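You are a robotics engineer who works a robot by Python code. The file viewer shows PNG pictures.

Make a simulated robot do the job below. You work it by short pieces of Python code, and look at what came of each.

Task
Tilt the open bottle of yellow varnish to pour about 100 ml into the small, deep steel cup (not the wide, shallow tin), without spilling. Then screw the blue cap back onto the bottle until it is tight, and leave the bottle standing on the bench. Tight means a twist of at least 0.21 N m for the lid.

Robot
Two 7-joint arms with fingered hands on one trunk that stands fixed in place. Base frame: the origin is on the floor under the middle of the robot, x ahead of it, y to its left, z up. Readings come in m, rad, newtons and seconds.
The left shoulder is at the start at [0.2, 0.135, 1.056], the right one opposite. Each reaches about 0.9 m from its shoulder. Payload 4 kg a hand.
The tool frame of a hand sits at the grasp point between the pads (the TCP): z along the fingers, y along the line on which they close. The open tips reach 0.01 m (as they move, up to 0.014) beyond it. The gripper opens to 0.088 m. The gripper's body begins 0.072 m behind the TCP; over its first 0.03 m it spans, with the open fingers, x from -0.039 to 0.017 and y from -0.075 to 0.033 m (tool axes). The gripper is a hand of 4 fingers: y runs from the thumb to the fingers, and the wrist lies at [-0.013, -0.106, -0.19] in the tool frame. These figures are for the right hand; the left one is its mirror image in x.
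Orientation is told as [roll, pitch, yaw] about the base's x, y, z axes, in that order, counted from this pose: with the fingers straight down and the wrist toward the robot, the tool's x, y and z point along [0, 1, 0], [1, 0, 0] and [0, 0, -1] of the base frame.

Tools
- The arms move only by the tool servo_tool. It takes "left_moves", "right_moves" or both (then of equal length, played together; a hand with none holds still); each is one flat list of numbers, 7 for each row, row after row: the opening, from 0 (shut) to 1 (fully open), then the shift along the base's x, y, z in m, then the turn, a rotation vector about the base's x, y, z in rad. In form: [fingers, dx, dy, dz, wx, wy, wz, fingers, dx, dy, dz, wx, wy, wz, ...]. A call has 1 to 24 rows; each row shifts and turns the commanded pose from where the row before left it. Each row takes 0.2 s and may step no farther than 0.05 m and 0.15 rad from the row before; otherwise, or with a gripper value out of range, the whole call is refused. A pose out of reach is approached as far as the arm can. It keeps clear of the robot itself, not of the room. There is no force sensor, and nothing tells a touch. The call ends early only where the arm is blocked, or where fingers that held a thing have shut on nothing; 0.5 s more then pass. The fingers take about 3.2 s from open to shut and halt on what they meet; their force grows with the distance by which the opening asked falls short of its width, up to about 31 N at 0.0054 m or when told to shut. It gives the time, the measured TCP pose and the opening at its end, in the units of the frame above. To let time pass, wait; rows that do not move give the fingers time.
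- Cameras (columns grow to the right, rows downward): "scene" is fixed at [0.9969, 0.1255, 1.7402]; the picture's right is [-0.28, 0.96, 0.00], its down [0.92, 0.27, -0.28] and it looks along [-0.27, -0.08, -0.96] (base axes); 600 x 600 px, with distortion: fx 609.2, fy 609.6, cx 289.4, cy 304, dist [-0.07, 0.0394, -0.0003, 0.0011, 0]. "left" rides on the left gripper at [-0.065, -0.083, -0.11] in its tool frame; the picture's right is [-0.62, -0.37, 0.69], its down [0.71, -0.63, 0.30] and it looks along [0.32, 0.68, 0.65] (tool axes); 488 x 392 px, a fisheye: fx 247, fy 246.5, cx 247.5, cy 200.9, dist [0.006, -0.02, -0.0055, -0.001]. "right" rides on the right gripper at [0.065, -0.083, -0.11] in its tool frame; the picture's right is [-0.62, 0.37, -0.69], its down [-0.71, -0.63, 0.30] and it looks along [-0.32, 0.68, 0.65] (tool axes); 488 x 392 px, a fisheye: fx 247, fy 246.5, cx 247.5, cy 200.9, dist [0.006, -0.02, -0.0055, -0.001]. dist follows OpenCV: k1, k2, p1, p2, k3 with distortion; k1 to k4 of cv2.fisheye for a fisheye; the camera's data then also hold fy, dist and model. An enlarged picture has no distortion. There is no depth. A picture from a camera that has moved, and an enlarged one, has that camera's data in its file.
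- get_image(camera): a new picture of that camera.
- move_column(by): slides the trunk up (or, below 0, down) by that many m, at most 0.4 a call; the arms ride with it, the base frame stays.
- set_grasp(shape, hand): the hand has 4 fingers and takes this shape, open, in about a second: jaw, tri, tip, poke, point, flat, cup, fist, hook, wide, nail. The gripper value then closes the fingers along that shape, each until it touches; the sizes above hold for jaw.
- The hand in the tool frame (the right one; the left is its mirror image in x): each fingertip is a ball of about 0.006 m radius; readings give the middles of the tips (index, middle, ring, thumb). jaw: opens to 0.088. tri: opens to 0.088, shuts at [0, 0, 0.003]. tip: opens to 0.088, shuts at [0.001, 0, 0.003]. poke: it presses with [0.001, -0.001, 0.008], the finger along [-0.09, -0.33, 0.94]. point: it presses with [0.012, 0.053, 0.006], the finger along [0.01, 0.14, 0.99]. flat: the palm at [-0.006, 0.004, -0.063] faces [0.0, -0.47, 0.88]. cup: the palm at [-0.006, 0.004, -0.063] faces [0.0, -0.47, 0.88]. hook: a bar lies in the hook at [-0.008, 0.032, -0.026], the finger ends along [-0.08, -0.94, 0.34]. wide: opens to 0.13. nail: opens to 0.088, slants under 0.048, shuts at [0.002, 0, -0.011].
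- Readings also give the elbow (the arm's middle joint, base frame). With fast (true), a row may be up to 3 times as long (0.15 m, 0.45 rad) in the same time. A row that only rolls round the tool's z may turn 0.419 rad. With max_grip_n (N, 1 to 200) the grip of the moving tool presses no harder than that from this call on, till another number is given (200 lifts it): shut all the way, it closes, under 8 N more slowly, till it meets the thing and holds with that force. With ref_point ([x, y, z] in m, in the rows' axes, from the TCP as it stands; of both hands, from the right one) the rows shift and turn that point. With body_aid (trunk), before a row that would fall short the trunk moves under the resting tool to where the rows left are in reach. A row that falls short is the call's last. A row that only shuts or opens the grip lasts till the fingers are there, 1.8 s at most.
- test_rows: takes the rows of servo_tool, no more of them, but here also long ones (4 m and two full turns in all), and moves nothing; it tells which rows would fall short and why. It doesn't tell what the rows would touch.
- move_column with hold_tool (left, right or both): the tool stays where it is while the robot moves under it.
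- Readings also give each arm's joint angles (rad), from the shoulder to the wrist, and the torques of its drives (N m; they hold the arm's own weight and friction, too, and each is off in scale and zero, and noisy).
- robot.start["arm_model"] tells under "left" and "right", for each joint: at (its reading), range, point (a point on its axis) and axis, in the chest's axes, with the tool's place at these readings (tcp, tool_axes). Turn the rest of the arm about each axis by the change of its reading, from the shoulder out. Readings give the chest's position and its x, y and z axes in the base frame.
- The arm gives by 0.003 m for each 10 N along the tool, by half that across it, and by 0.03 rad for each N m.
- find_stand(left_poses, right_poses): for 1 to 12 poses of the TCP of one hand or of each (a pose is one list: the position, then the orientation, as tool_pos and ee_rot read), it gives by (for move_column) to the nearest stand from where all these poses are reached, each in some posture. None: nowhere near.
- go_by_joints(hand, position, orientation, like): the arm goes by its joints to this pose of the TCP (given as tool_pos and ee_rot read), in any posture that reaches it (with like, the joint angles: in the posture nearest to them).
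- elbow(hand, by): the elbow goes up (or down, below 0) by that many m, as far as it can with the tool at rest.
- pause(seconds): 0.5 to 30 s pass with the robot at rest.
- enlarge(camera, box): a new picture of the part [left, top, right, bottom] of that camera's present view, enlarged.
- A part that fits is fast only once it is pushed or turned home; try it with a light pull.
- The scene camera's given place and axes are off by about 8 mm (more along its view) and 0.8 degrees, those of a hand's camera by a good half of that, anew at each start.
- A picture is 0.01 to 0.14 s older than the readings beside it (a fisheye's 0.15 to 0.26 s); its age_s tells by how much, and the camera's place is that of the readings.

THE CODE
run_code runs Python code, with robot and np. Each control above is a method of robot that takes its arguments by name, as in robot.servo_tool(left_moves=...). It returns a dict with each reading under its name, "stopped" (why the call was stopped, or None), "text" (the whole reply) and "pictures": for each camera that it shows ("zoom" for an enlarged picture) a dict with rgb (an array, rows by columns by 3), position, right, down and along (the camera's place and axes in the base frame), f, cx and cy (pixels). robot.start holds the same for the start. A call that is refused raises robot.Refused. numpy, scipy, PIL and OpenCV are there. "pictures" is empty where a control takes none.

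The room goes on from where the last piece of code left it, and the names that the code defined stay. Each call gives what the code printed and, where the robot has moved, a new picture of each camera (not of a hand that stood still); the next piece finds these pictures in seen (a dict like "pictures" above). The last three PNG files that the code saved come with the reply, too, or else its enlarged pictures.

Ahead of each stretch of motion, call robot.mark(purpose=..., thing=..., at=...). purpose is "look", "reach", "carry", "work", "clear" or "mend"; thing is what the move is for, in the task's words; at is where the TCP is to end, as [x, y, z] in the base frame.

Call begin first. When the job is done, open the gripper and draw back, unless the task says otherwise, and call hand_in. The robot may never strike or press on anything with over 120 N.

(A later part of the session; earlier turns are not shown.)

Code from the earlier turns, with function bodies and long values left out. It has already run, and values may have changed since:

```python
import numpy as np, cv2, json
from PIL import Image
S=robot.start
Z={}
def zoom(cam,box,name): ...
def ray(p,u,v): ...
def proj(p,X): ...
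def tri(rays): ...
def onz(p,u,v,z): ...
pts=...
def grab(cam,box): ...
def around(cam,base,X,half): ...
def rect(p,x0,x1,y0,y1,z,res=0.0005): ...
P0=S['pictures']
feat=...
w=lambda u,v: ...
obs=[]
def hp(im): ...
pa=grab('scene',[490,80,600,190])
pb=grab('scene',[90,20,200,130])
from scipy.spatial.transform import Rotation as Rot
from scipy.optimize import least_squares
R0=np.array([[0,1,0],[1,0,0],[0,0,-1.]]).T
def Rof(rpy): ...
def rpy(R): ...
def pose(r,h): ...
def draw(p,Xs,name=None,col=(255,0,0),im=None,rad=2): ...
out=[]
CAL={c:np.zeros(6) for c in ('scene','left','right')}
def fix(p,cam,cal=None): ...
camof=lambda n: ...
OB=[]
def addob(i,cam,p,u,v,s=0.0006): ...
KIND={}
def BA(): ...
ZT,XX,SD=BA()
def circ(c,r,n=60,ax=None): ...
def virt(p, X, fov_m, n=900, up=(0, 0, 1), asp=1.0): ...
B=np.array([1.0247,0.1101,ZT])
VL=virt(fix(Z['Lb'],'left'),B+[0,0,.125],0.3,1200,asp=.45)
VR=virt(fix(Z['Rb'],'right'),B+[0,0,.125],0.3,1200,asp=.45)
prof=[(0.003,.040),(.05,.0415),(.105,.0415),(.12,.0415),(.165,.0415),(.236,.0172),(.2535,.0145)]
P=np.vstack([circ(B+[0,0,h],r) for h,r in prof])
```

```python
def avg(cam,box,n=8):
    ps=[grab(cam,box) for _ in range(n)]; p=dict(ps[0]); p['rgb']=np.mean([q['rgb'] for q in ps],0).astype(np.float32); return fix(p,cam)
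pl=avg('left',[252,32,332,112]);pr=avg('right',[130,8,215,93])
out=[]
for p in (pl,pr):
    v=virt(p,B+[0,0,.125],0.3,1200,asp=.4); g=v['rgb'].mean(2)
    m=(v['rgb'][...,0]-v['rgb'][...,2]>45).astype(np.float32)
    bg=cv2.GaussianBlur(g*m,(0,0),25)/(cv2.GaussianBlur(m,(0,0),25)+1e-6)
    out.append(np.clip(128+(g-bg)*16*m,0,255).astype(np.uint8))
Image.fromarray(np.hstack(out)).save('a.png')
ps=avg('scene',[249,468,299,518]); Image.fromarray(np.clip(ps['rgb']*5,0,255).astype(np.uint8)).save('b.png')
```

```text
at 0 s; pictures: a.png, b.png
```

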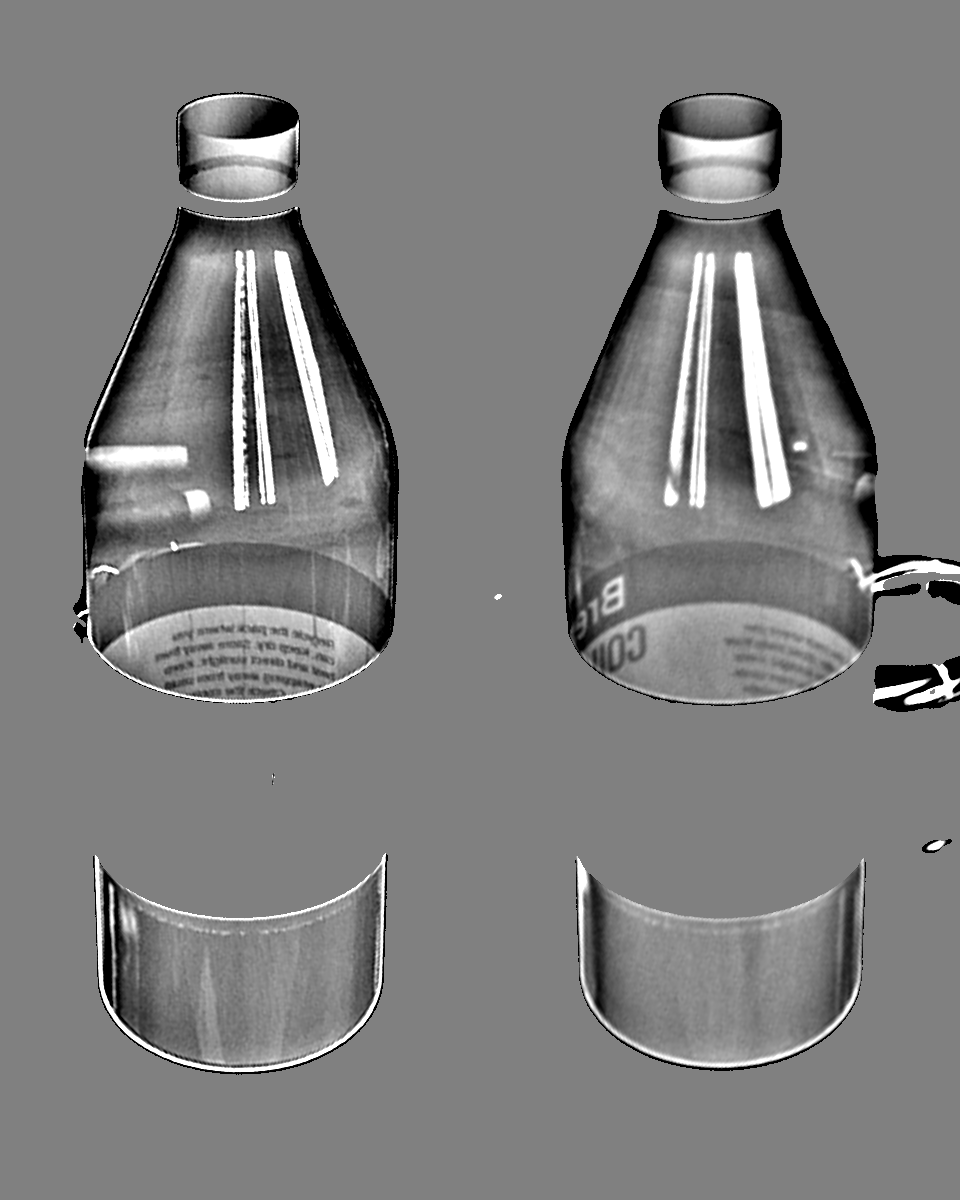

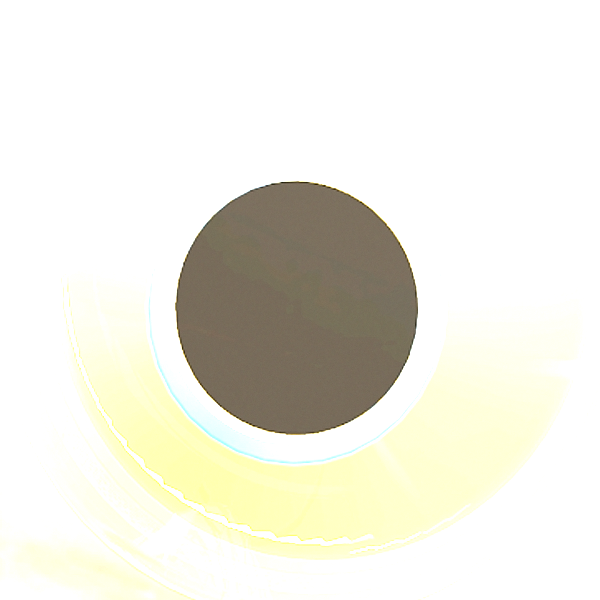

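```python
def u8(p): q=dict(p);q['rgb']=np.clip(p['rgb'],0,255).astype(np.uint8);return q
def look(cam,X,half,n=1,base=None):
    base=robot.get_image(camera=cam)['pictures'][cam] if base is None else base
    u,v=proj(fix(base,cam),np.array(X))[0]; H,W=base['rgb'].shape[:2]
    u=np.clip(u,half,W-half);v=np.clip(v,half,H-half)
    return avg(cam,[u-half,v-half,u+half,v+half],n)
CUP=np.array([0.8463,0.2403,ZT]);CAP=np.array([0.8372,0.1203,ZT])
VC=[u8(virt(look(c,CUP+[0,0,.03],40,2),CUP+[0,0,.03],0.12,600,up=(1,0,0) if c=='scene' else (0,0,1))) for c in ('scene','left','right')]
VP=[u8(virt(look(c,CAP+[0,0,.01],25,2),CAP+[0,0,.008],0.06,600,up=(1,0,0) if c=='scene' else (0,0,1))) for c in ('scene','left','right')]
P=np.vstack([circ(CUP+[0,0,.0625],.037),circ(CUP+[0,0,.0],.033),circ(CUP+[0,0,.004],.030)])
Image.fromarray(np.vstack([np.hstack([v['rgb'] for v in VC]),np.hstack([draw(v,P,rad=1) for v in VC])])).save('a.png')
P=np.vstack([circ(CAP+[0,0,.0155],.0165),circ(CAP,.0165)])
Image.fromarray(np.vstack([np.hstack([v['rgb'] for v in VP]),np.hstack([draw(v,P,rad=1) for v in VP])])).save('b.png')
```

```text
at 0 s; pictures: a.png, b.png
```

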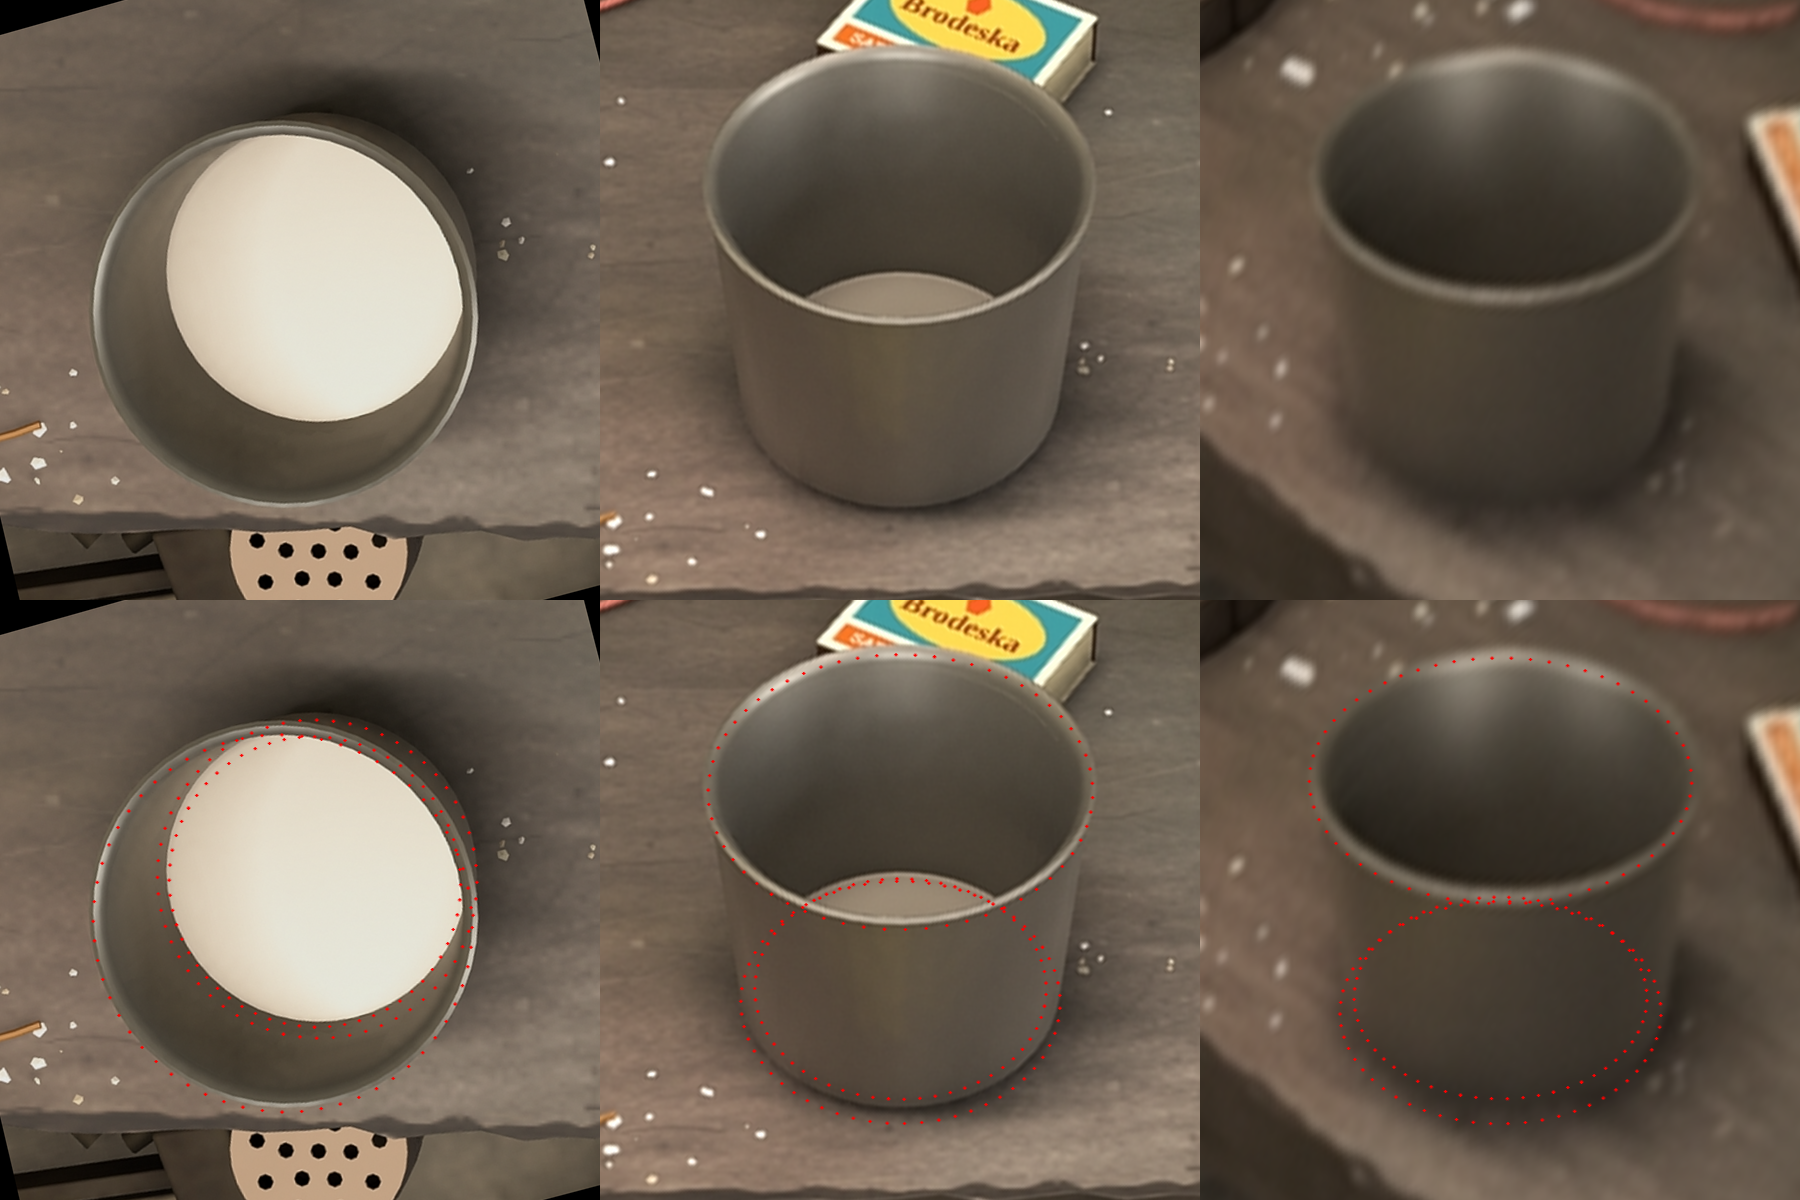

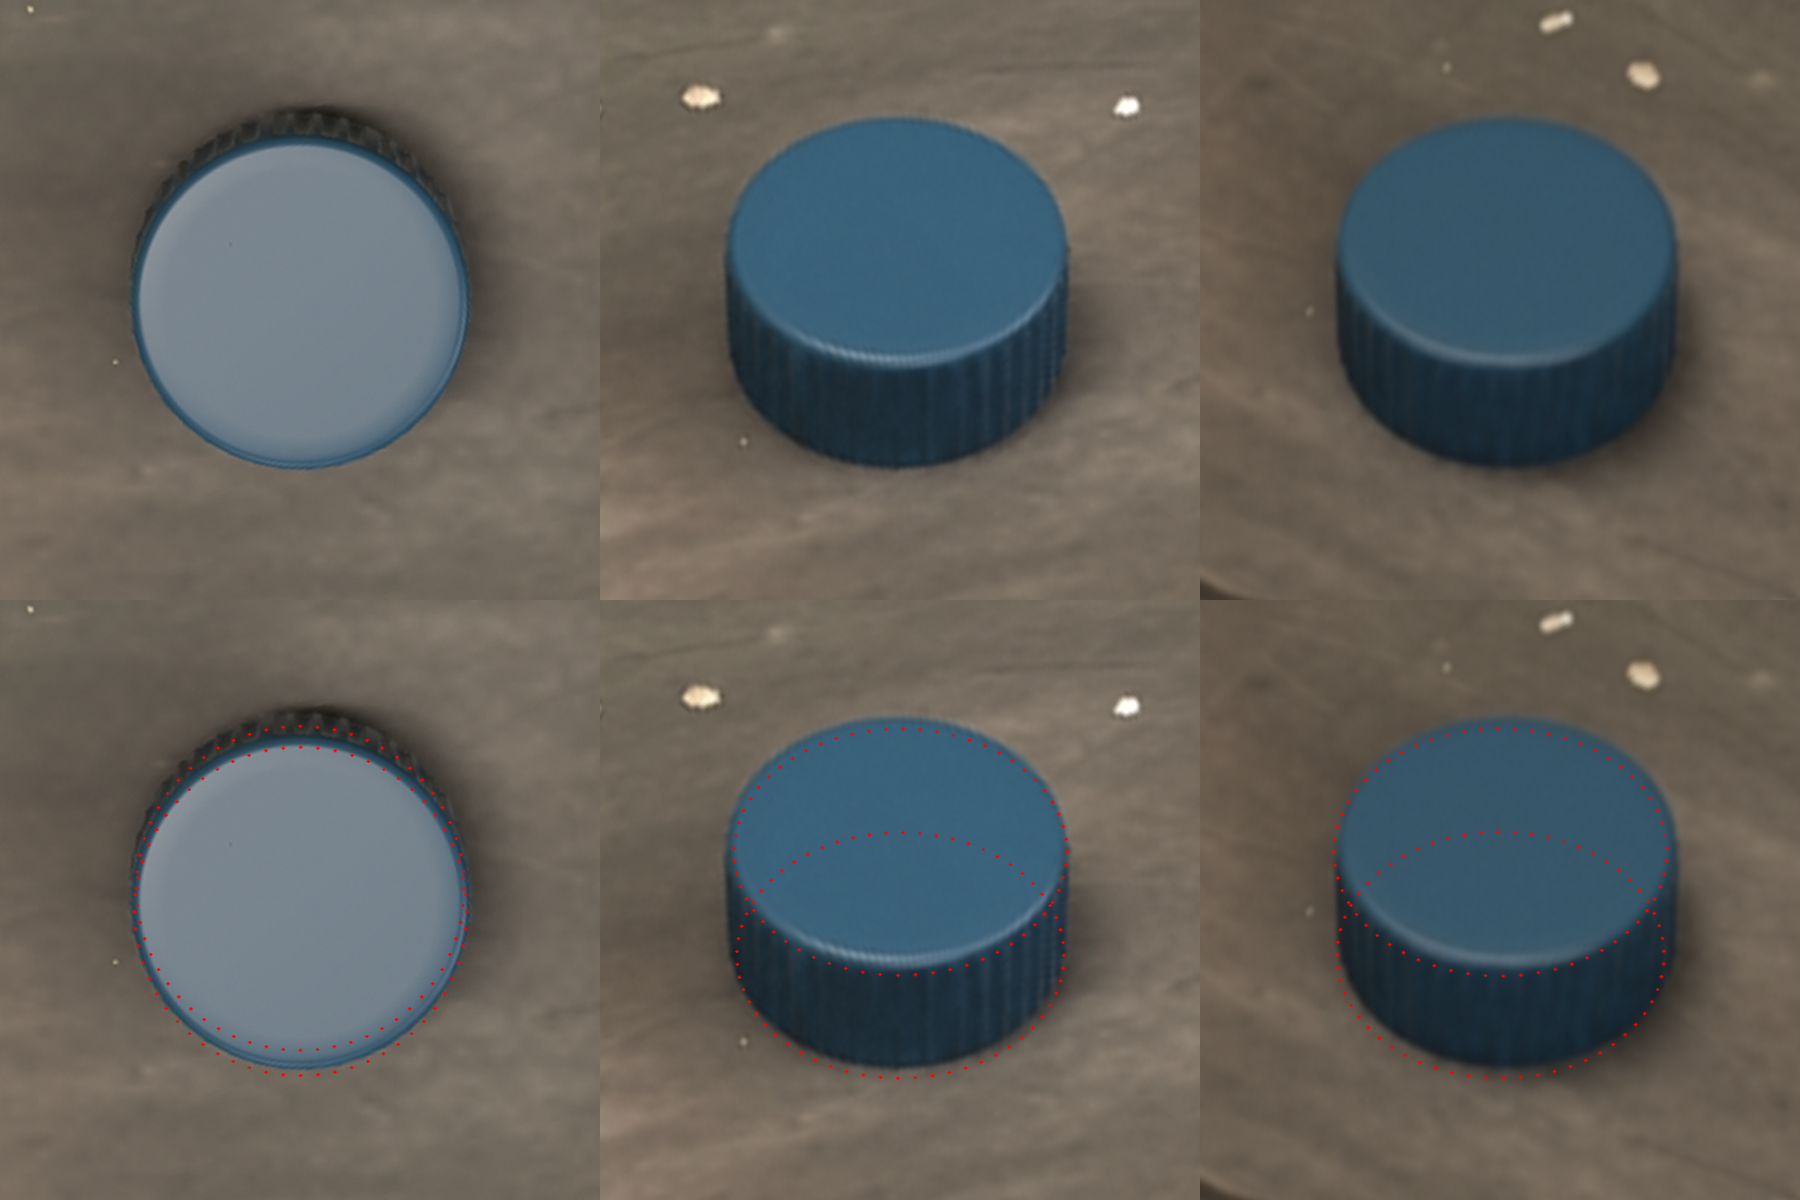

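```python
CUP=np.array([0.8473,0.2403,ZT]);CAP=np.array([0.8383,0.1203,ZT])
AM=S['arm_model']
def fk(h,q,chest):
    m=AM[h];R=np.eye(3);t=np.zeros(3);P=[]
    for a,p,ax,qq in zip(m['at'],m['point'],m['axis'],q):
        p=np.array(p);ax=np.array(ax)/np.linalg.norm(ax);P.append(R@p+t+chest)
        Rj=Rot.from_rotvec(ax*(qq-a)).as_matrix(); t=R@(p-Rj@p)+t; R=R@Rj
    return R@np.array(m['tcp'])+t+chest,R@np.array(m['tool_axes']).T,np.array(P)
Rz=lambda a:Rot.from_euler('z',a,degrees=True).as_matrix()
def side(psi): return Rz(psi)@np.array([[0,0,1],[0,-1,0],[1,0,0.]]).T
def tilt(phi,th): return Rot.from_rotvec(Rz(phi)@np.array([0,1,0.])*np.radians(th)).as_matrix()
P6=lambda p,R:[float(x) for x in np.r_[p,rpy(R)]]
RG=side(37)
print(rpy(RG))
rp=[P6(B+[0.005,0.004,.10],RG),P6([.804,.08,.75],tilt(75,95)@side(10)),P6([.845,.12,.75],side(35))]
for yr in (60,70,80,90):
    lp=[P6(CAP+[0,0,.013],R0)]+[P6([.845,.12,.905],Rz(y)@R0) for y in (-yr,0,yr)]
    print(yr,robot.find_stand(left_poses=lp,right_poses=rp)['text'])
# neighbours
for n,l in (('bell',[(659,382),(691,280),(628,271)]),('bell2',[(624,481),(650,388),(586,382)]),('shaft',[(44,479),(15,275)])):
    print(n,tri([ray(fix(P0[c],c),*proj(P0[c],w(*uv))[0]) for c,uv in zip(('scene','left','right'),l)]))
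```

```text
[ 1.5708  0.     -0.925 ]
60 by: None
70 by: None
80 by: None
90 by: None
bell (array([ 0.9463, -0.0165,  0.7159]), [0.000562424865790429, 0.0004278411316333387, 0.0006040798295320994])
bell2 (array([0.8716, 0.0114, 0.7144]), [0.0010614132311483572, 0.0006366533904137309, 0.000581032378076319])
shaft (array([0.8804, 0.4288, 0.7747]), [8.746661525363731e-05, 8.746661525374628e-05])
at 0 s; pictures: scene
```

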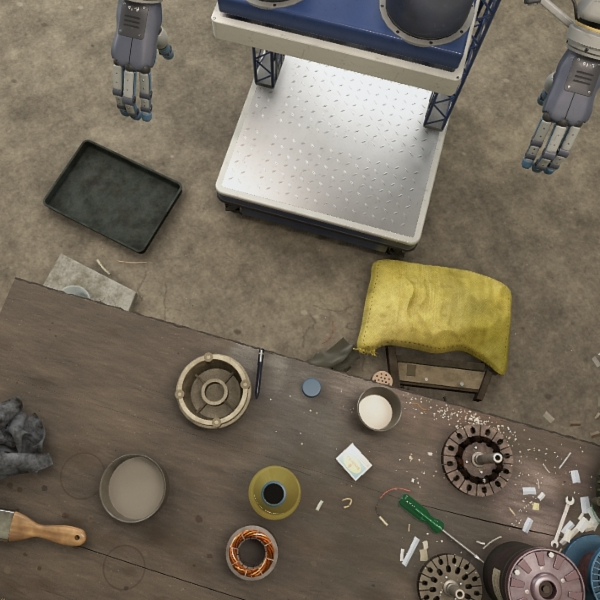

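```python
def fs(**k):
    try: return robot.find_stand(**k)['text'].replace('\n',' ')
    except Exception as e: return 'ERR '+str(e)
for p in rp: print('R',np.round(p,3),fs(right_poses=[p]))
for psi in (30,37,45,52):
    print('grasp',psi,fs(right_poses=[P6(B+[0.005,0.004,.10],side(psi))]))
print('cap',fs(left_poses=[P6(CAP+[0,0,.013],R0)]))
for y in (-120,-100,-80,-60,-30,0,30,60,80,100,120):
    print(y,fs(left_poses=[P6([.845,.12,.905],Rz(y)@R0)]))
ch=np.array(S['chest position'])
for h in ('left','right'):
    t,R,P=fk(h,S[h+'_joint angles'],ch); print(t,np.linalg.norm(P[3]-P[1]),np.linalg.norm(P[5]-P[3]))
    for q4 in (0.035,0.2,0.4,0.6,0.8):
        q=list(S[h+'_joint angles']);q[3]=q4;P=fk(h,q,ch)[2];print(q4,np.linalg.norm(P[5]-P[1]))
```

```text
R [ 1.03   0.114  0.751  1.571  0.    -0.925] by: None
R [ 0.804  0.08   0.75  -0.204 -1.126 -0.077] by: -0.1
R [ 0.845  0.12   0.75   1.571  0.    -0.96 ] by: -0.1
grasp 30 by: None
grasp 37 by: None
grasp 45 by: -0.3
grasp 52 by: None
cap by: -0.1
-120 by: None
-100 by: None
-80 by: 0.0
-60 by: 0.0
-30 by: 0.0
0 by: 0.0
30 by: 0.0
60 by: 0.0
80 by: 0.0
100 by: None
120 by: None
[0.4908 0.3156 1.0473] 0.36231733269118394 0.32169493887218487
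0.035 0.6811727309549707
0.2 0.6839858085097077
0.4 0.681180403055561
0.6 0.6715933380570566
0.8 0.6553214746731356
[ 0.5611 -0.192   1.0424] 0.36227377756500356 0.321752217370704
0.035 0.6811857895500973
0.2 0.6839994706972029
0.4 0.6811945622244115
0.6 0.6716077308712219
0.8 0.6553358300822114
at 0 s; pictures: scene
```

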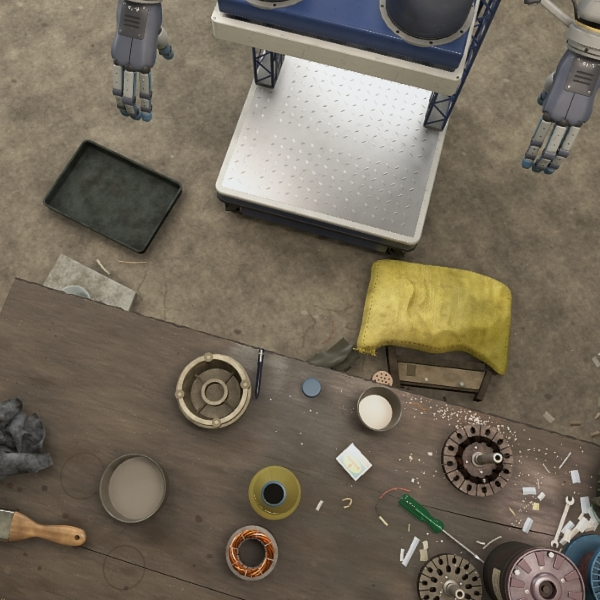

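```python
W={'right':np.array([-0.013,-0.106,-0.19]),'left':np.array([0.013,-0.106,-0.19])}
t,R=pose(S,'right');wr=t+R@W['right'];sh=np.array([0.2005,-0.135,1.056]);print(wr)
for d in (0.34,0.36,0.37,0.38,0.39,0.40,0.42):
    r=robot.test_rows(right_moves=[1,d,0,-0.17,0,0,0]); print(d,np.linalg.norm(wr+[d,0,-.17]-sh),r['text'])
print(r.keys())
```

```text
[ 0.4571 -0.2052  1.2312]
0.34 0.6007422260977936 every row is in reach
right fingertips at the last pose, as now bent (base frame): [[0.95, -0.187, 0.87], [0.951, -0.201, 0.869], [0.951, -0.215, 0.872], [0.851, -0.192, 0.871]]
0.36 0.6206088514126896 every row is in reach
right fingertips at the last pose, as now bent (base frame): [[0.97, -0.187, 0.87], [0.971, -0.201, 0.869], [0.971, -0.215, 0.872], [0.871, -0.192, 0.871]]
0.37 0.6305453263399868 every row is in reach
right fingertips at the last pose, as now bent (base frame): [[0.98, -0.187, 0.87], [0.981, -0.201, 0.869], [0.981, -0.215, 0.872], [0.881, -0.192, 0.871]]
0.38 0.640483778628798 every row is in reach
right fingertips at the last pose, as now bent (base frame): [[0.99, -0.187, 0.87], [0.991, -0.201, 0.869], [0.991, -0.215, 0.872], [0.891, -0.192, 0.871]]
0.39 0.6504241176371351 every row is in reach
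right fingertips at the last pose, as now bent (base frame): [[1.0, -0.187, 0.87], [1.001, -0.201, 0.869], [1.001, -0.215, 0.872], [0.901, -0.192, 0.871]]
0.4 0.6603662581639589 every row is in reach
right fingertips at the last pose, as now bent (base frame): [[1.01, -0.187, 0.87], [1.011, -0.201, 0.869], [1.011, -0.215, 0.872], [0.911, -0.192, 0.871]]
0.42 0.680255627802015 every row is in reach
right fingertips at the last pose, as now bent (base frame): [[1.03, -0.187, 0.87], [1.031, -0.201, 0.869], [1.031, -0.215, 0.872], [0.931, -0.192, 0.871]]
dict_keys(['stopped', 'text', 'every row is in reach', 'right fingertips at the last pose, as now bent (base frame)', 'pictures'])
at 0 s; pictures: scene
```

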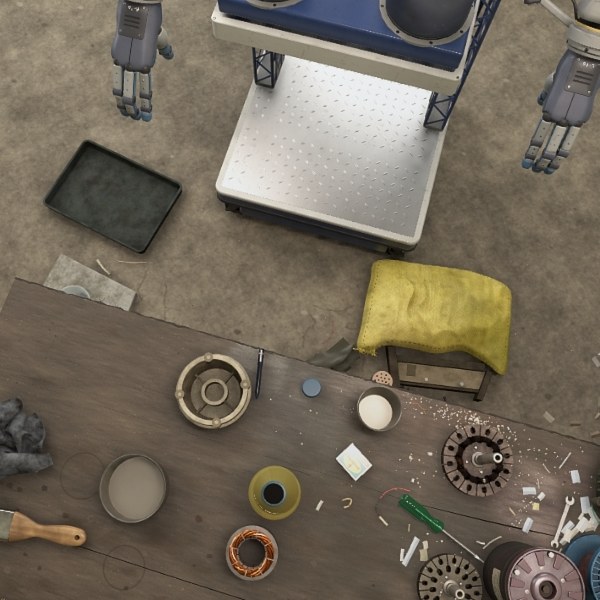

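```python
LOG=[]
def show(r,hs=('left','right')):
    LOG.append(r)
    print('t',r['t'],'stopped',r['stopped'],'chest',r.get('chest position'))
    for h in hs:
        print(h,'pos',r[h+'_tool_pos'],'rot',r[h+'_ee_rot'],'open',r[h+'_opening'],'\n  tips',np.array(r[h+'_fingertips']).round(4).tolist(),'\n  q',r[h+'_joint angles'],'tau',r[h+'_joint torques'],'elbow',r[h+'_elbow'])
robot.mark(purpose='reach',thing='blue cap',at=[0.838,0.120,0.665])
r=robot.move_column(by=-0.165)
r=robot.set_grasp(shape='tri',hand='left')
r=robot.set_grasp(shape='wide',hand='right');show(r)
```

```text
t 4.4 stopped None chest [0.201, 0.0011, 0.8904]
left pos [0.4916, 0.3163, 0.8818] rot [-0.001, 0.002, 0.001] open 0.0863 
  tips [[-0.0074, 0.0494, 0.0019], [0.0071, 0.05, 0.0023], [0.0209, -0.0066, -0.0456], [-0.0003, -0.0502, 0.0015]] 
  q [0.545, -0.101, -0.251, 2.382, 0.881, 0.557, -1.496] tau [-0.08, -6.5, -0.13, -8.06, 0.27, -0.03, 0.09] elbow [0.1956, 0.1449, 1.2521]
right pos [0.561, -0.1927, 0.876] rot [0.0, 0.001, 0.001] open 0.1235 
  tips [[0.0046, 0.0681, -0.0091], [-0.0088, 0.0698, -0.0106], [-0.023, 0.0685, -0.0109], [-0.0011, -0.0711, -0.0121]] 
  q [0.051, -0.099, -0.204, 2.402, 0.576, 0.25, -0.778] tau [-0.54, -5.17, 0.59, -5.83, 0.08, -0.33, -0.06] elbow [0.2003, -0.1438, 1.2522]
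at 4 s; pictures: scene, right, left
```

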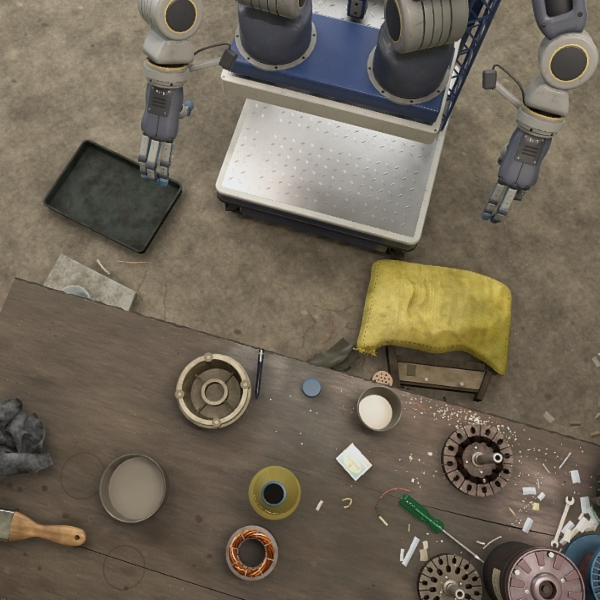

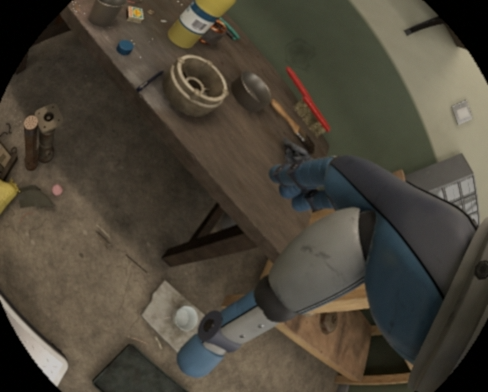

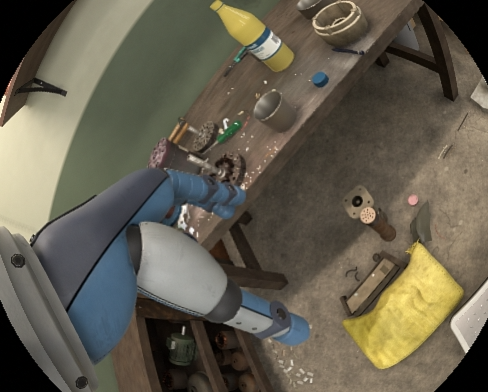

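```python
def addview(cam,ids=None,name='t.png',half=30,win=12):
    base=robot.get_image(camera=cam)['pictures'][cam];H,Wd=base['rgb'].shape[:2];tiles=[];new=[]
    for i in (ids or ['t2','t3','t4','t5','t6','t7','t8','t9','t10','t11','t12']):
        X=XX[i];u,v=proj(fix(base,cam),X)[0]
        if not(8<u<Wd-8 and 8<v<H-8) or (X-base['position'])@base['along']<0: continue
        u=np.clip(u,half,Wd-half);v=np.clip(v,half,H-half);p=grab(cam,[u-half,v-half,u+half,v+half])
        im,G,uv=rect(fix(p,cam),X[0]-0.012,X[0]+0.012,X[1]-0.012,X[1]+0.012,X[2],0.00025);im=im[:96,:96].copy();uv=uv[:96,:96];G=G[:96,:96]
        g=hp(im);g=g-np.median(g)
        if i in('t8','t13'): g=-g
        c=g[48-win:48+win,48-win:48+win];a,b=np.unravel_index(c.argmax(),c.shape);a+=48-win;b+=48-win
        n,lab=cv2.connectedComponents((g>0.45*g[a,b]).astype(np.uint8));m=lab==lab[a,b];yy,xx=np.nonzero(m)
        ok=g[a,b]>(8 if i=='t8' else 20) and m.sum()<(2500 if i in('t2','t8','t9','t10','t11') else 400)
        if ok: new.append((i,cam,p,*uv[m].mean(0)))
        print(i,ok,((G[m].mean(0)-X)*1000).round(1)[:2],end='; ')
        cv2.circle(im,(int(xx.mean()),int(yy.mean())),1,(255,0,0) if ok else (0,0,255),-1);cv2.putText(im,i,(2,12),0,.4,(255,255,0));tiles.append(im)
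    print()
    if tiles and name: Image.fromarray(np.hstack(tiles)).save(name)
    return new
nw=addview('left')+addview('right',name='t2.png')
def enh(v,k=16,s=25):
    g=v['rgb'].mean(2).astype(np.float32);m=(v['rgb'][...,0].astype(float)-v['rgb'][...,2]>40).astype(np.float32)
    bg=cv2.GaussianBlur(g*m,(0,0),s)/(cv2.GaussianBlur(m,(0,0),s)+1e-6)
    return np.repeat(np.clip(128+(g-bg)*k*m,0,255).astype(np.uint8)[...,None],3,2)
v=virt(look('left',B+[0,0,.1],45,8),B+[0,0,.1],0.26,1000,asp=.45)
Image.fromarray(np.hstack([draw(u8(v),np.vstack([circ(B+[0,0,h],.0381) for h in (0,.05,.12)]),rad=1),enh(v)])).save('a.png')
```

```text
t2 True [1.  0.2]; t3 True [0.2 0.3]; t4 True [0.  0.3]; t5 True [0.2 0.3]; t6 True [0.3 0.2]; t7 True [0.2 0. ]; t8 True [ 0.8 -0.5]; t9 True [0.2 0.7]; t10 True [0.3 0.8]; t11 True [0.5 0.6]; t12 True [-0.1  0.5]; 
t2 True [ 0.1 -0.5]; t3 True [0.1 0.1]; t4 True [-0.1  0.2]; t5 True [-0.1  0.2]; t6 True [ 0. -0.]; t7 True [-0.2  0.1]; t8 True [ 0.  -0.7]; t12 True [-0.2  0.4];
at 4 s; pictures: t.png, t2.png, a.png
```

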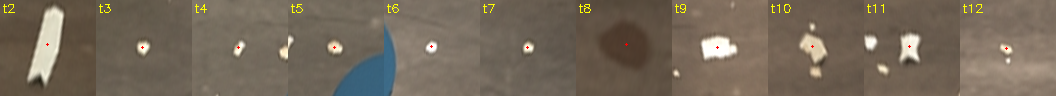

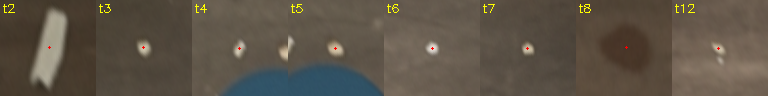

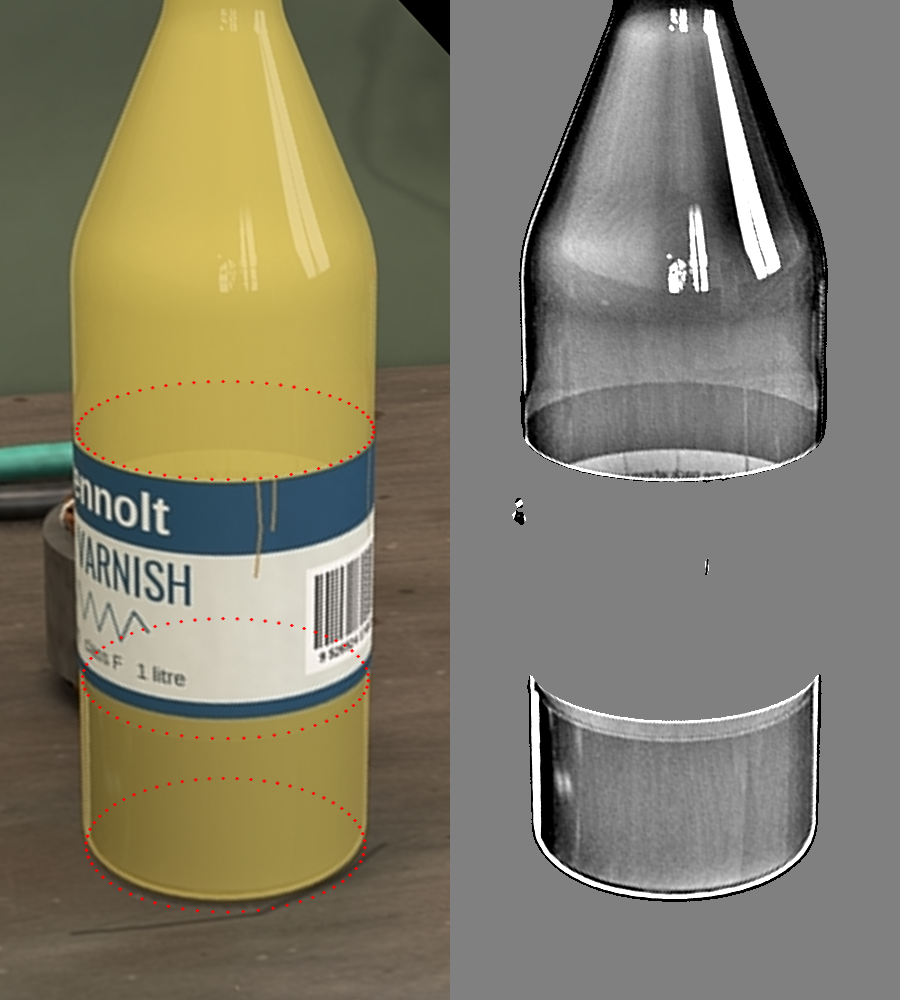

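```python
for o in nw: addob(*o,s=0.001)
ZT,XX,SD=BA()
for k in ('cap','cup','mouth'): print(k,XX[k],SD[k])
from scipy.interpolate import CubicSpline, PchipInterpolator
from scipy.spatial.transform import Slerp
CMD={'left':[np.array([.4912,.3165,.8814]),Rof([-0.001,0.002,0.001]),1.0],'right':[np.array([.562,-.1924,.876]),Rof([0,0.001,0.001]),1.0]}
def ease(n,a=0.25):
    t=(np.arange(n)+.5)/n; v=np.minimum(1,np.minimum(t,1-t)/a) if a>0 else np.ones(n); return np.cumsum(v)/v.sum()
def path(h,wps,n,a=0.25):
    # wps: (pos,R,grip); a smooth curve through them
    K=[CMD[h]]+[list(x) for x in wps]
    for i in range(1,len(K)):
        for j in range(3):
            if K[i][j] is None: K[i][j]=K[i-1][j]
    P=np.array([k[0] for k in K],float);Rs=Rot.from_matrix([k[1] for k in K]);g=[k[2] for k in K]
    d=[max(np.linalg.norm(P[i+1]-P[i])/.05,(Rs[i+1]*Rs[i].inv()).magnitude()/.15,1e-3) for i in range(len(K)-1)]
    s=np.r_[0,np.cumsum(d)];s/=s[-1];e=np.clip(ease(n,a),0,1)
    return list(zip(PchipInterpolator(s,P)(e),Slerp(s,Rs)(e).as_matrix(),np.interp(e,s,g)))
def rows(h,tr):
    p,R,_=CMD[h];out=[]
    for q,Q,g in tr:
        out.append(np.r_[g,q-p,Rot.from_matrix(Q@R.T).as_rotvec()]);p,R=q,Q
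    return np.array(out)
def go(test=False,quiet=False,**k):
    tr={h:k.pop(h) for h in ('left','right') if h in k};args={}
    for h,t in tr.items():
        A=rows(h,t);args[h+'_moves']=[float(x) for x in A.ravel()]
        if test: print(h,'max step',np.linalg.norm(A[:,1:4],axis=1).max(),np.linalg.norm(A[:,4:],axis=1).max())
    if test: r=robot.test_rows(**args);print(r['text']);return r
    r=robot.servo_tool(**args,**k)
    for h,t in tr.items():
        CMD[h]=[np.array(t[-1][0]),t[-1][1],float(t[-1][2])];p,R=pose(r,h)
        print(h,'err mm',((p-CMD[h][0])*1000).round(1),'mrad',(Rot.from_matrix(R@CMD[h][1].T).as_rotvec()*1000).round(1))
    if quiet: LOG.append(r)
    else: show(r,tuple(tr))
    if r['stopped']: print(r['text'])
    return r
TL=path('left',[([.76,.145,.80],R0,.66),([.8383,.1203,.705],R0,.62)],20)
TR=path('right',[([.69,-.08,.83],side(38),1)],20)
go(test=True,left=TL,right=TR);
```

```text
scene [-0.0047  0.0016 -0.0029 -0.0058  0.0046 -0.0008] [0.0023 0.0022 0.0026 0.002  0.0018 0.0029]
left [ 0.0002 -0.0024  0.0032  0.008  -0.0072  0.0023] [0.0017 0.0017 0.0015 0.0023 0.0016 0.002 ]
right [-0.0006  0.0005  0.004   0.0058 -0.0051 -0.0052] [0.0017 0.0017 0.0016 0.0023 0.0015 0.0021]
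cost 31.294696844072586 211 zt 0.6511357886384948 0.001691154499507687
cap [0.8372 0.1206 0.6673] [0.0021 0.0018 0.0022]
cup [0.8462 0.2404 0.7135] [0.0021 0.0018 0.0021]
mouth [1.0244 0.1101 0.9045] [0.0021 0.002  0.002 ]
left max step 0.0330830935263606 0.00022564541030665566
right max step 0.011763174174799416 0.1176648083494019
right hand would fall short: row 11, 12, 13, 14, 16 (row 11: joint 4 at its end (1 is at the shoulder); short by 0.011 m and 0.122 rad; another posture of the arm reaches the last pose; with body_aid the robot looks for a place from which the rows are in reach)
left fingertips at the last pose, as now bent (base frame): [[0.886, 0.113, 0.704], [0.887, 0.127, 0.703], [0.831, 0.141, 0.752], [0.787, 0.12, 0.705]]
right fingertips at the last pose, as now bent (base frame): [[0.722, -0.14, 0.836], [0.724, -0.142, 0.822], [0.721, -0.142, 0.808], [0.635, -0.031, 0.83]]
at 4 s; pictures: scene
```

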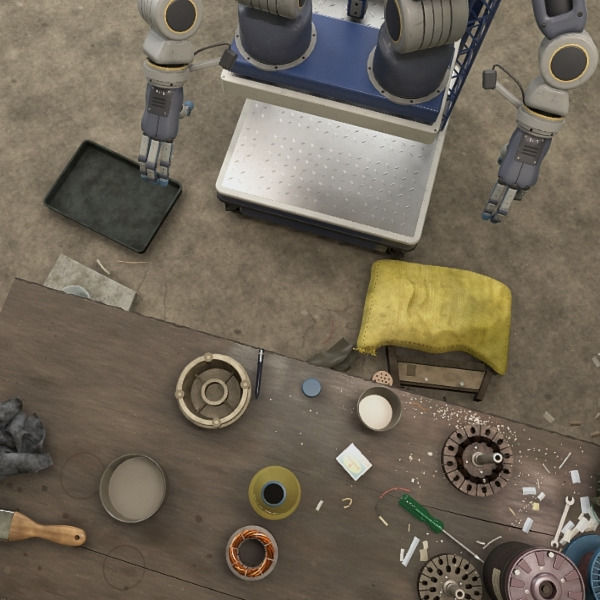

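```python
HG=0.108; ZC=-0.008
def bottle_tcp(base,R): return np.array(base)+R@np.array([HG,0,-ZC])
def pour_pose(lip,th,phi=75,psi=10):
    T=tilt(phi,th);R=T@side(psi);base=np.array(lip)-T@(np.array([0,0,.2535])+.0135*Rz(phi)[:,0]);return bottle_tcp(base,R),R
seq=[(np.array([.70,-.12,.86]),Slerp([0,1],Rot.from_matrix([R0,side(38)]))(.5).as_matrix(),1),(np.array([.83,.04,.81]),side(38),1),(np.array([.93,.095,.775]),side(38),1),(bottle_tcp(B,side(38)),side(38),1),(bottle_tcp(B+[-.02,0,.04],side(38)),side(38),1),(np.array([.82,.12,.80]),side(10),1),(np.array([.81,.11,.79]),tilt(75,40)@side(10),1)]
seq+=[(*pour_pose(CUP+[0,0,z],th),1) for th,z in ((75,.13),(90,.088),(100,.088),(75,.13))]+[(np.array([.82,.12,.80]),side(30),1),(bottle_tcp([.842,.12,ZT],side(45)),side(45),1)]
go(test=True,right=seq)
seq=[(np.array([.76,.145,.80]),R0,.6),(CAP+[0,0,.014],R0,.6),(CAP+[-.03,0,.1],R0,.6),(np.array([.72,.38,.93]),R0,.6),(np.array([.78,.25,.95]),Rz(40)@R0,.6)]+[(np.array([.842,.12,z]),Rz(y)@R0,.6) for y,z in ((80,.93),(80,.905),(40,.905),(0,.905),(-40,.905),(-80,.905),(-90,.905))]
go(test=True,left=seq);
```

```text
right max step 0.21213203435596426 1.348099137404013
right hand would fall short: row 2, 3, 4, 5, 6, 7, 8, 9, 10, 11, 12, 13 (row 2: joint 5 at its end (1 is at the shoulder); short by 0.124 m and 0.506 rad; another posture of the arm reaches the last pose; with body_aid the robot looks for a place from which the rows are in reach)
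right fingertips at the last pose, as now bent (base frame): [[0.887, 0.071, 0.765], [0.889, 0.069, 0.751], [0.886, 0.069, 0.737], [0.788, 0.168, 0.759]]
left max step 0.32907696668104863 0.6981317007977318
every row is in reach
left fingertips at the last pose, as now bent (base frame): [[0.834, 0.071, 0.904], [0.848, 0.07, 0.903], [0.862, 0.126, 0.952], [0.841, 0.17, 0.905]]
at 4 s; pictures: scene
```

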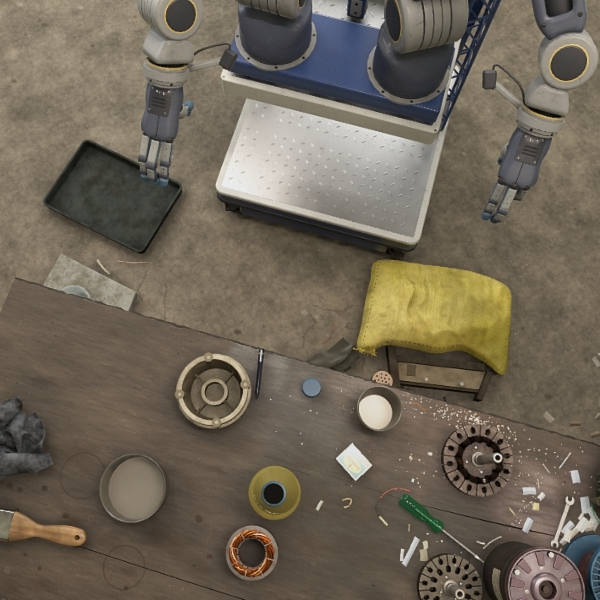

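```python
def ik(h,p,R,q0,chest,wreg=0.003):
    lim=np.array(AM[h]['range']);q0=np.array(q0,float)
    def f(q):
        t,Q,_=fk(h,q,chest);return np.r_[t-p,0.3*Rot.from_matrix(Q@R.T).as_rotvec(),wreg*(q-q0)*np.array([2,1,3,1,.7,.7,.7])]
    s=least_squares(f,np.clip(q0,lim[:,0]+1e-3,lim[:,1]-1e-3),bounds=(lim[:,0],lim[:,1]));return s.x,np.linalg.norm(s.fun[:6])
ch=np.array(r['chest position'])
seq=[(np.array([.83,.04,.81]),side(38),1),(np.array([.93,.095,.775]),side(38),1),(bottle_tcp(B,side(38)),side(38),1),(bottle_tcp(B+[-.02,0,.04],side(38)),side(38),1),(np.array([.82,.12,.80]),side(10),1),(np.array([.81,.11,.79]),tilt(75,40)@side(10),1)]
seq+=[(*pour_pose(CUP+[0,0,z],th),1) for th,z in ((75,.13),(90,.088),(100,.088),(75,.13))]+[(np.array([.82,.12,.80]),side(30),1),(bottle_tcp([.842,.12,ZT],side(45)),side(45),1)]
q=np.array([-.2,.9,0,2,0,-1,1.5]);QS=[]
for p,R,_ in seq:
    q,e=ik('right',p,R,q,ch);QS.append(q);P=fk('right',q,ch)[2];print(p.round(3),q.round(2),round(e,4),P[3].round(2),P[5].round(2))
q0=np.array(r['right_joint angles'])
for s in np.linspace(0,1,6):
    t,Q,P=fk('right',q0+(QS[0]-q0)*s,ch);print(t,rpy(Q))
```

```text
[0.83 0.04 0.81] [-0.3   0.89  0.03  1.93  0.32 -1.27  1.45] 0.0 [ 0.49 -0.04  1.09] [0.62 0.01 0.8 ]
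[0.93  0.095 0.775] [-0.34  1.14  0.04  1.41  0.39 -1.03  1.32] 0.0 [ 0.52 -0.02  1.01] [0.72 0.06 0.76]
[1.031 0.115 0.759] [-0.32  1.49  0.04  0.64  0.53 -0.64  1.09] 0.0001 [ 0.54 -0.02  0.88] [0.82 0.08 0.75]
[1.011 0.115 0.799] [-0.33  1.31  0.04  0.92  0.5  -0.73  1.14] 0.0 [ 0.54 -0.02  0.95] [0.8  0.08 0.79]
[0.82 0.12 0.8 ] [-0.59  1.05  0.12  1.56  1.13 -1.42  1.04] 0.0 [0.47 0.05 1.04] [0.61 0.19 0.79]
[0.81 0.11 0.79] [-0.58  1.05  0.1   1.64  1.01 -1.54  0.45] 0.0 [0.47 0.05 1.04] [0.6  0.17 0.77]
[0.817 0.1   0.753] [-0.56  1.12  0.07  1.64  0.86 -1.57 -0.07] 0.0 [0.49 0.05 1.02] [0.61 0.15 0.73]
[0.817 0.098 0.749] [-0.55  1.11  0.06  1.66  0.8  -1.57 -0.31] 0.0 [0.49 0.05 1.02] [0.6  0.14 0.73]
[0.818 0.102 0.774] [-0.56  1.05  0.06  1.69  0.78 -1.53 -0.5 ] 0.0 [0.48 0.04 1.04] [0.6  0.14 0.76]
[0.817 0.1   0.753] [-0.56  1.12  0.07  1.64  0.86 -1.57 -0.07] 0.0 [0.49 0.05 1.02] [0.61 0.15 0.73]
[0.82 0.12 0.8 ] [-0.49  0.96  0.09  1.78  0.69 -1.3   1.26] 0.0 [0.48 0.02 1.07] [0.6  0.12 0.79]
[0.848 0.126 0.759] [-0.39  1.07  0.06  1.71  0.29 -1.23  1.42] 0.0 [ 0.51 -0.01  1.03] [0.64 0.07 0.75]
[ 0.5599 -0.1911  0.8768] [ 0.0005  0.0018 -0.0004]
[ 0.6445 -0.1834  0.8624] [ 0.1011 -0.1338 -0.305 ]
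[ 0.7249 -0.1517  0.8495] [ 0.3472 -0.2692 -0.5679]
[ 0.7891 -0.0977  0.8377] [ 0.7225 -0.3075 -0.7952]
[ 0.826  -0.0296  0.8255] [ 1.1489 -0.2054 -0.9295]
[0.83 0.04 0.81] [ 1.5708  0.     -0.9075]
at 4 s; pictures: none, as the robot has not moved
```

```python
robot.mark(purpose='reach',thing='blue cap',at=[0.838,0.120,0.666])
r=go(left=TL)
nw=addview('left',half=36,win=16)
v1=u8(virt(look('left',CAP+[0,0,.01],60,2),CAP+[0,0,.008],0.09,600));v2=u8(virt(look('scene',CAP+[0,0,.05],50,2),CAP+[0,0,.05],0.14,600,up=(1,0,0)))
P=np.vstack([circ(CAP+[0,0,.0155],.017),circ(CAP,.017)]);t,R=pose(r,'left');tips=t+np.array(r['left_fingertips'])@R.T
v3=u8(virt(look('right',CAP+[0,0,.04],45,2),CAP+[0,0,.04],0.14,600))
Image.fromarray(np.hstack([draw(v,tips,im=draw(v,P,rad=1),col=(0,255,0)) for v in (v1,v2,v3)])).save('a.png')
```

```text
left err mm [-1.1 -1.3 -0.2] mrad [-1.  2.  1.]
t 9.7 stopped None chest [0.2014, 0.001, 0.8904]
left pos [0.8372, 0.119, 0.7048] rot [-0.001, 0.002, 0.001] open 0.0557 
  tips [[-0.0062, 0.033, 0.0041], [0.007, 0.0327, 0.0032], [0.0209, -0.0066, -0.0456], [-0.0007, -0.0341, 0.0024]] 
  q [-0.077, 0.824, -0.106, 1.587, 0.604, 0.106, -0.552] tau [-0.24, -24.12, -0.53, -7.2, 0.09, -0.52, 0.12] elbow [0.4865, 0.1177, 1.1096]
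t2 False [7.2 4.2]; t3 True [-0.3  0.8]; t4 True [-0.2  0.7]; t5 True [-0.2  0.8]; t6 True [-0.2  0.8]; t7 True [-0.1  1. ]; t8 True [-0.4  0.9]; t9 False [7.  0.1]; t10 False [6.8 4.5]; t11 False [ 6.8 -3.8]; t12 False [-2.6  5.8];
at 10 s; pictures: scene, right, left, t.png, a.png
```

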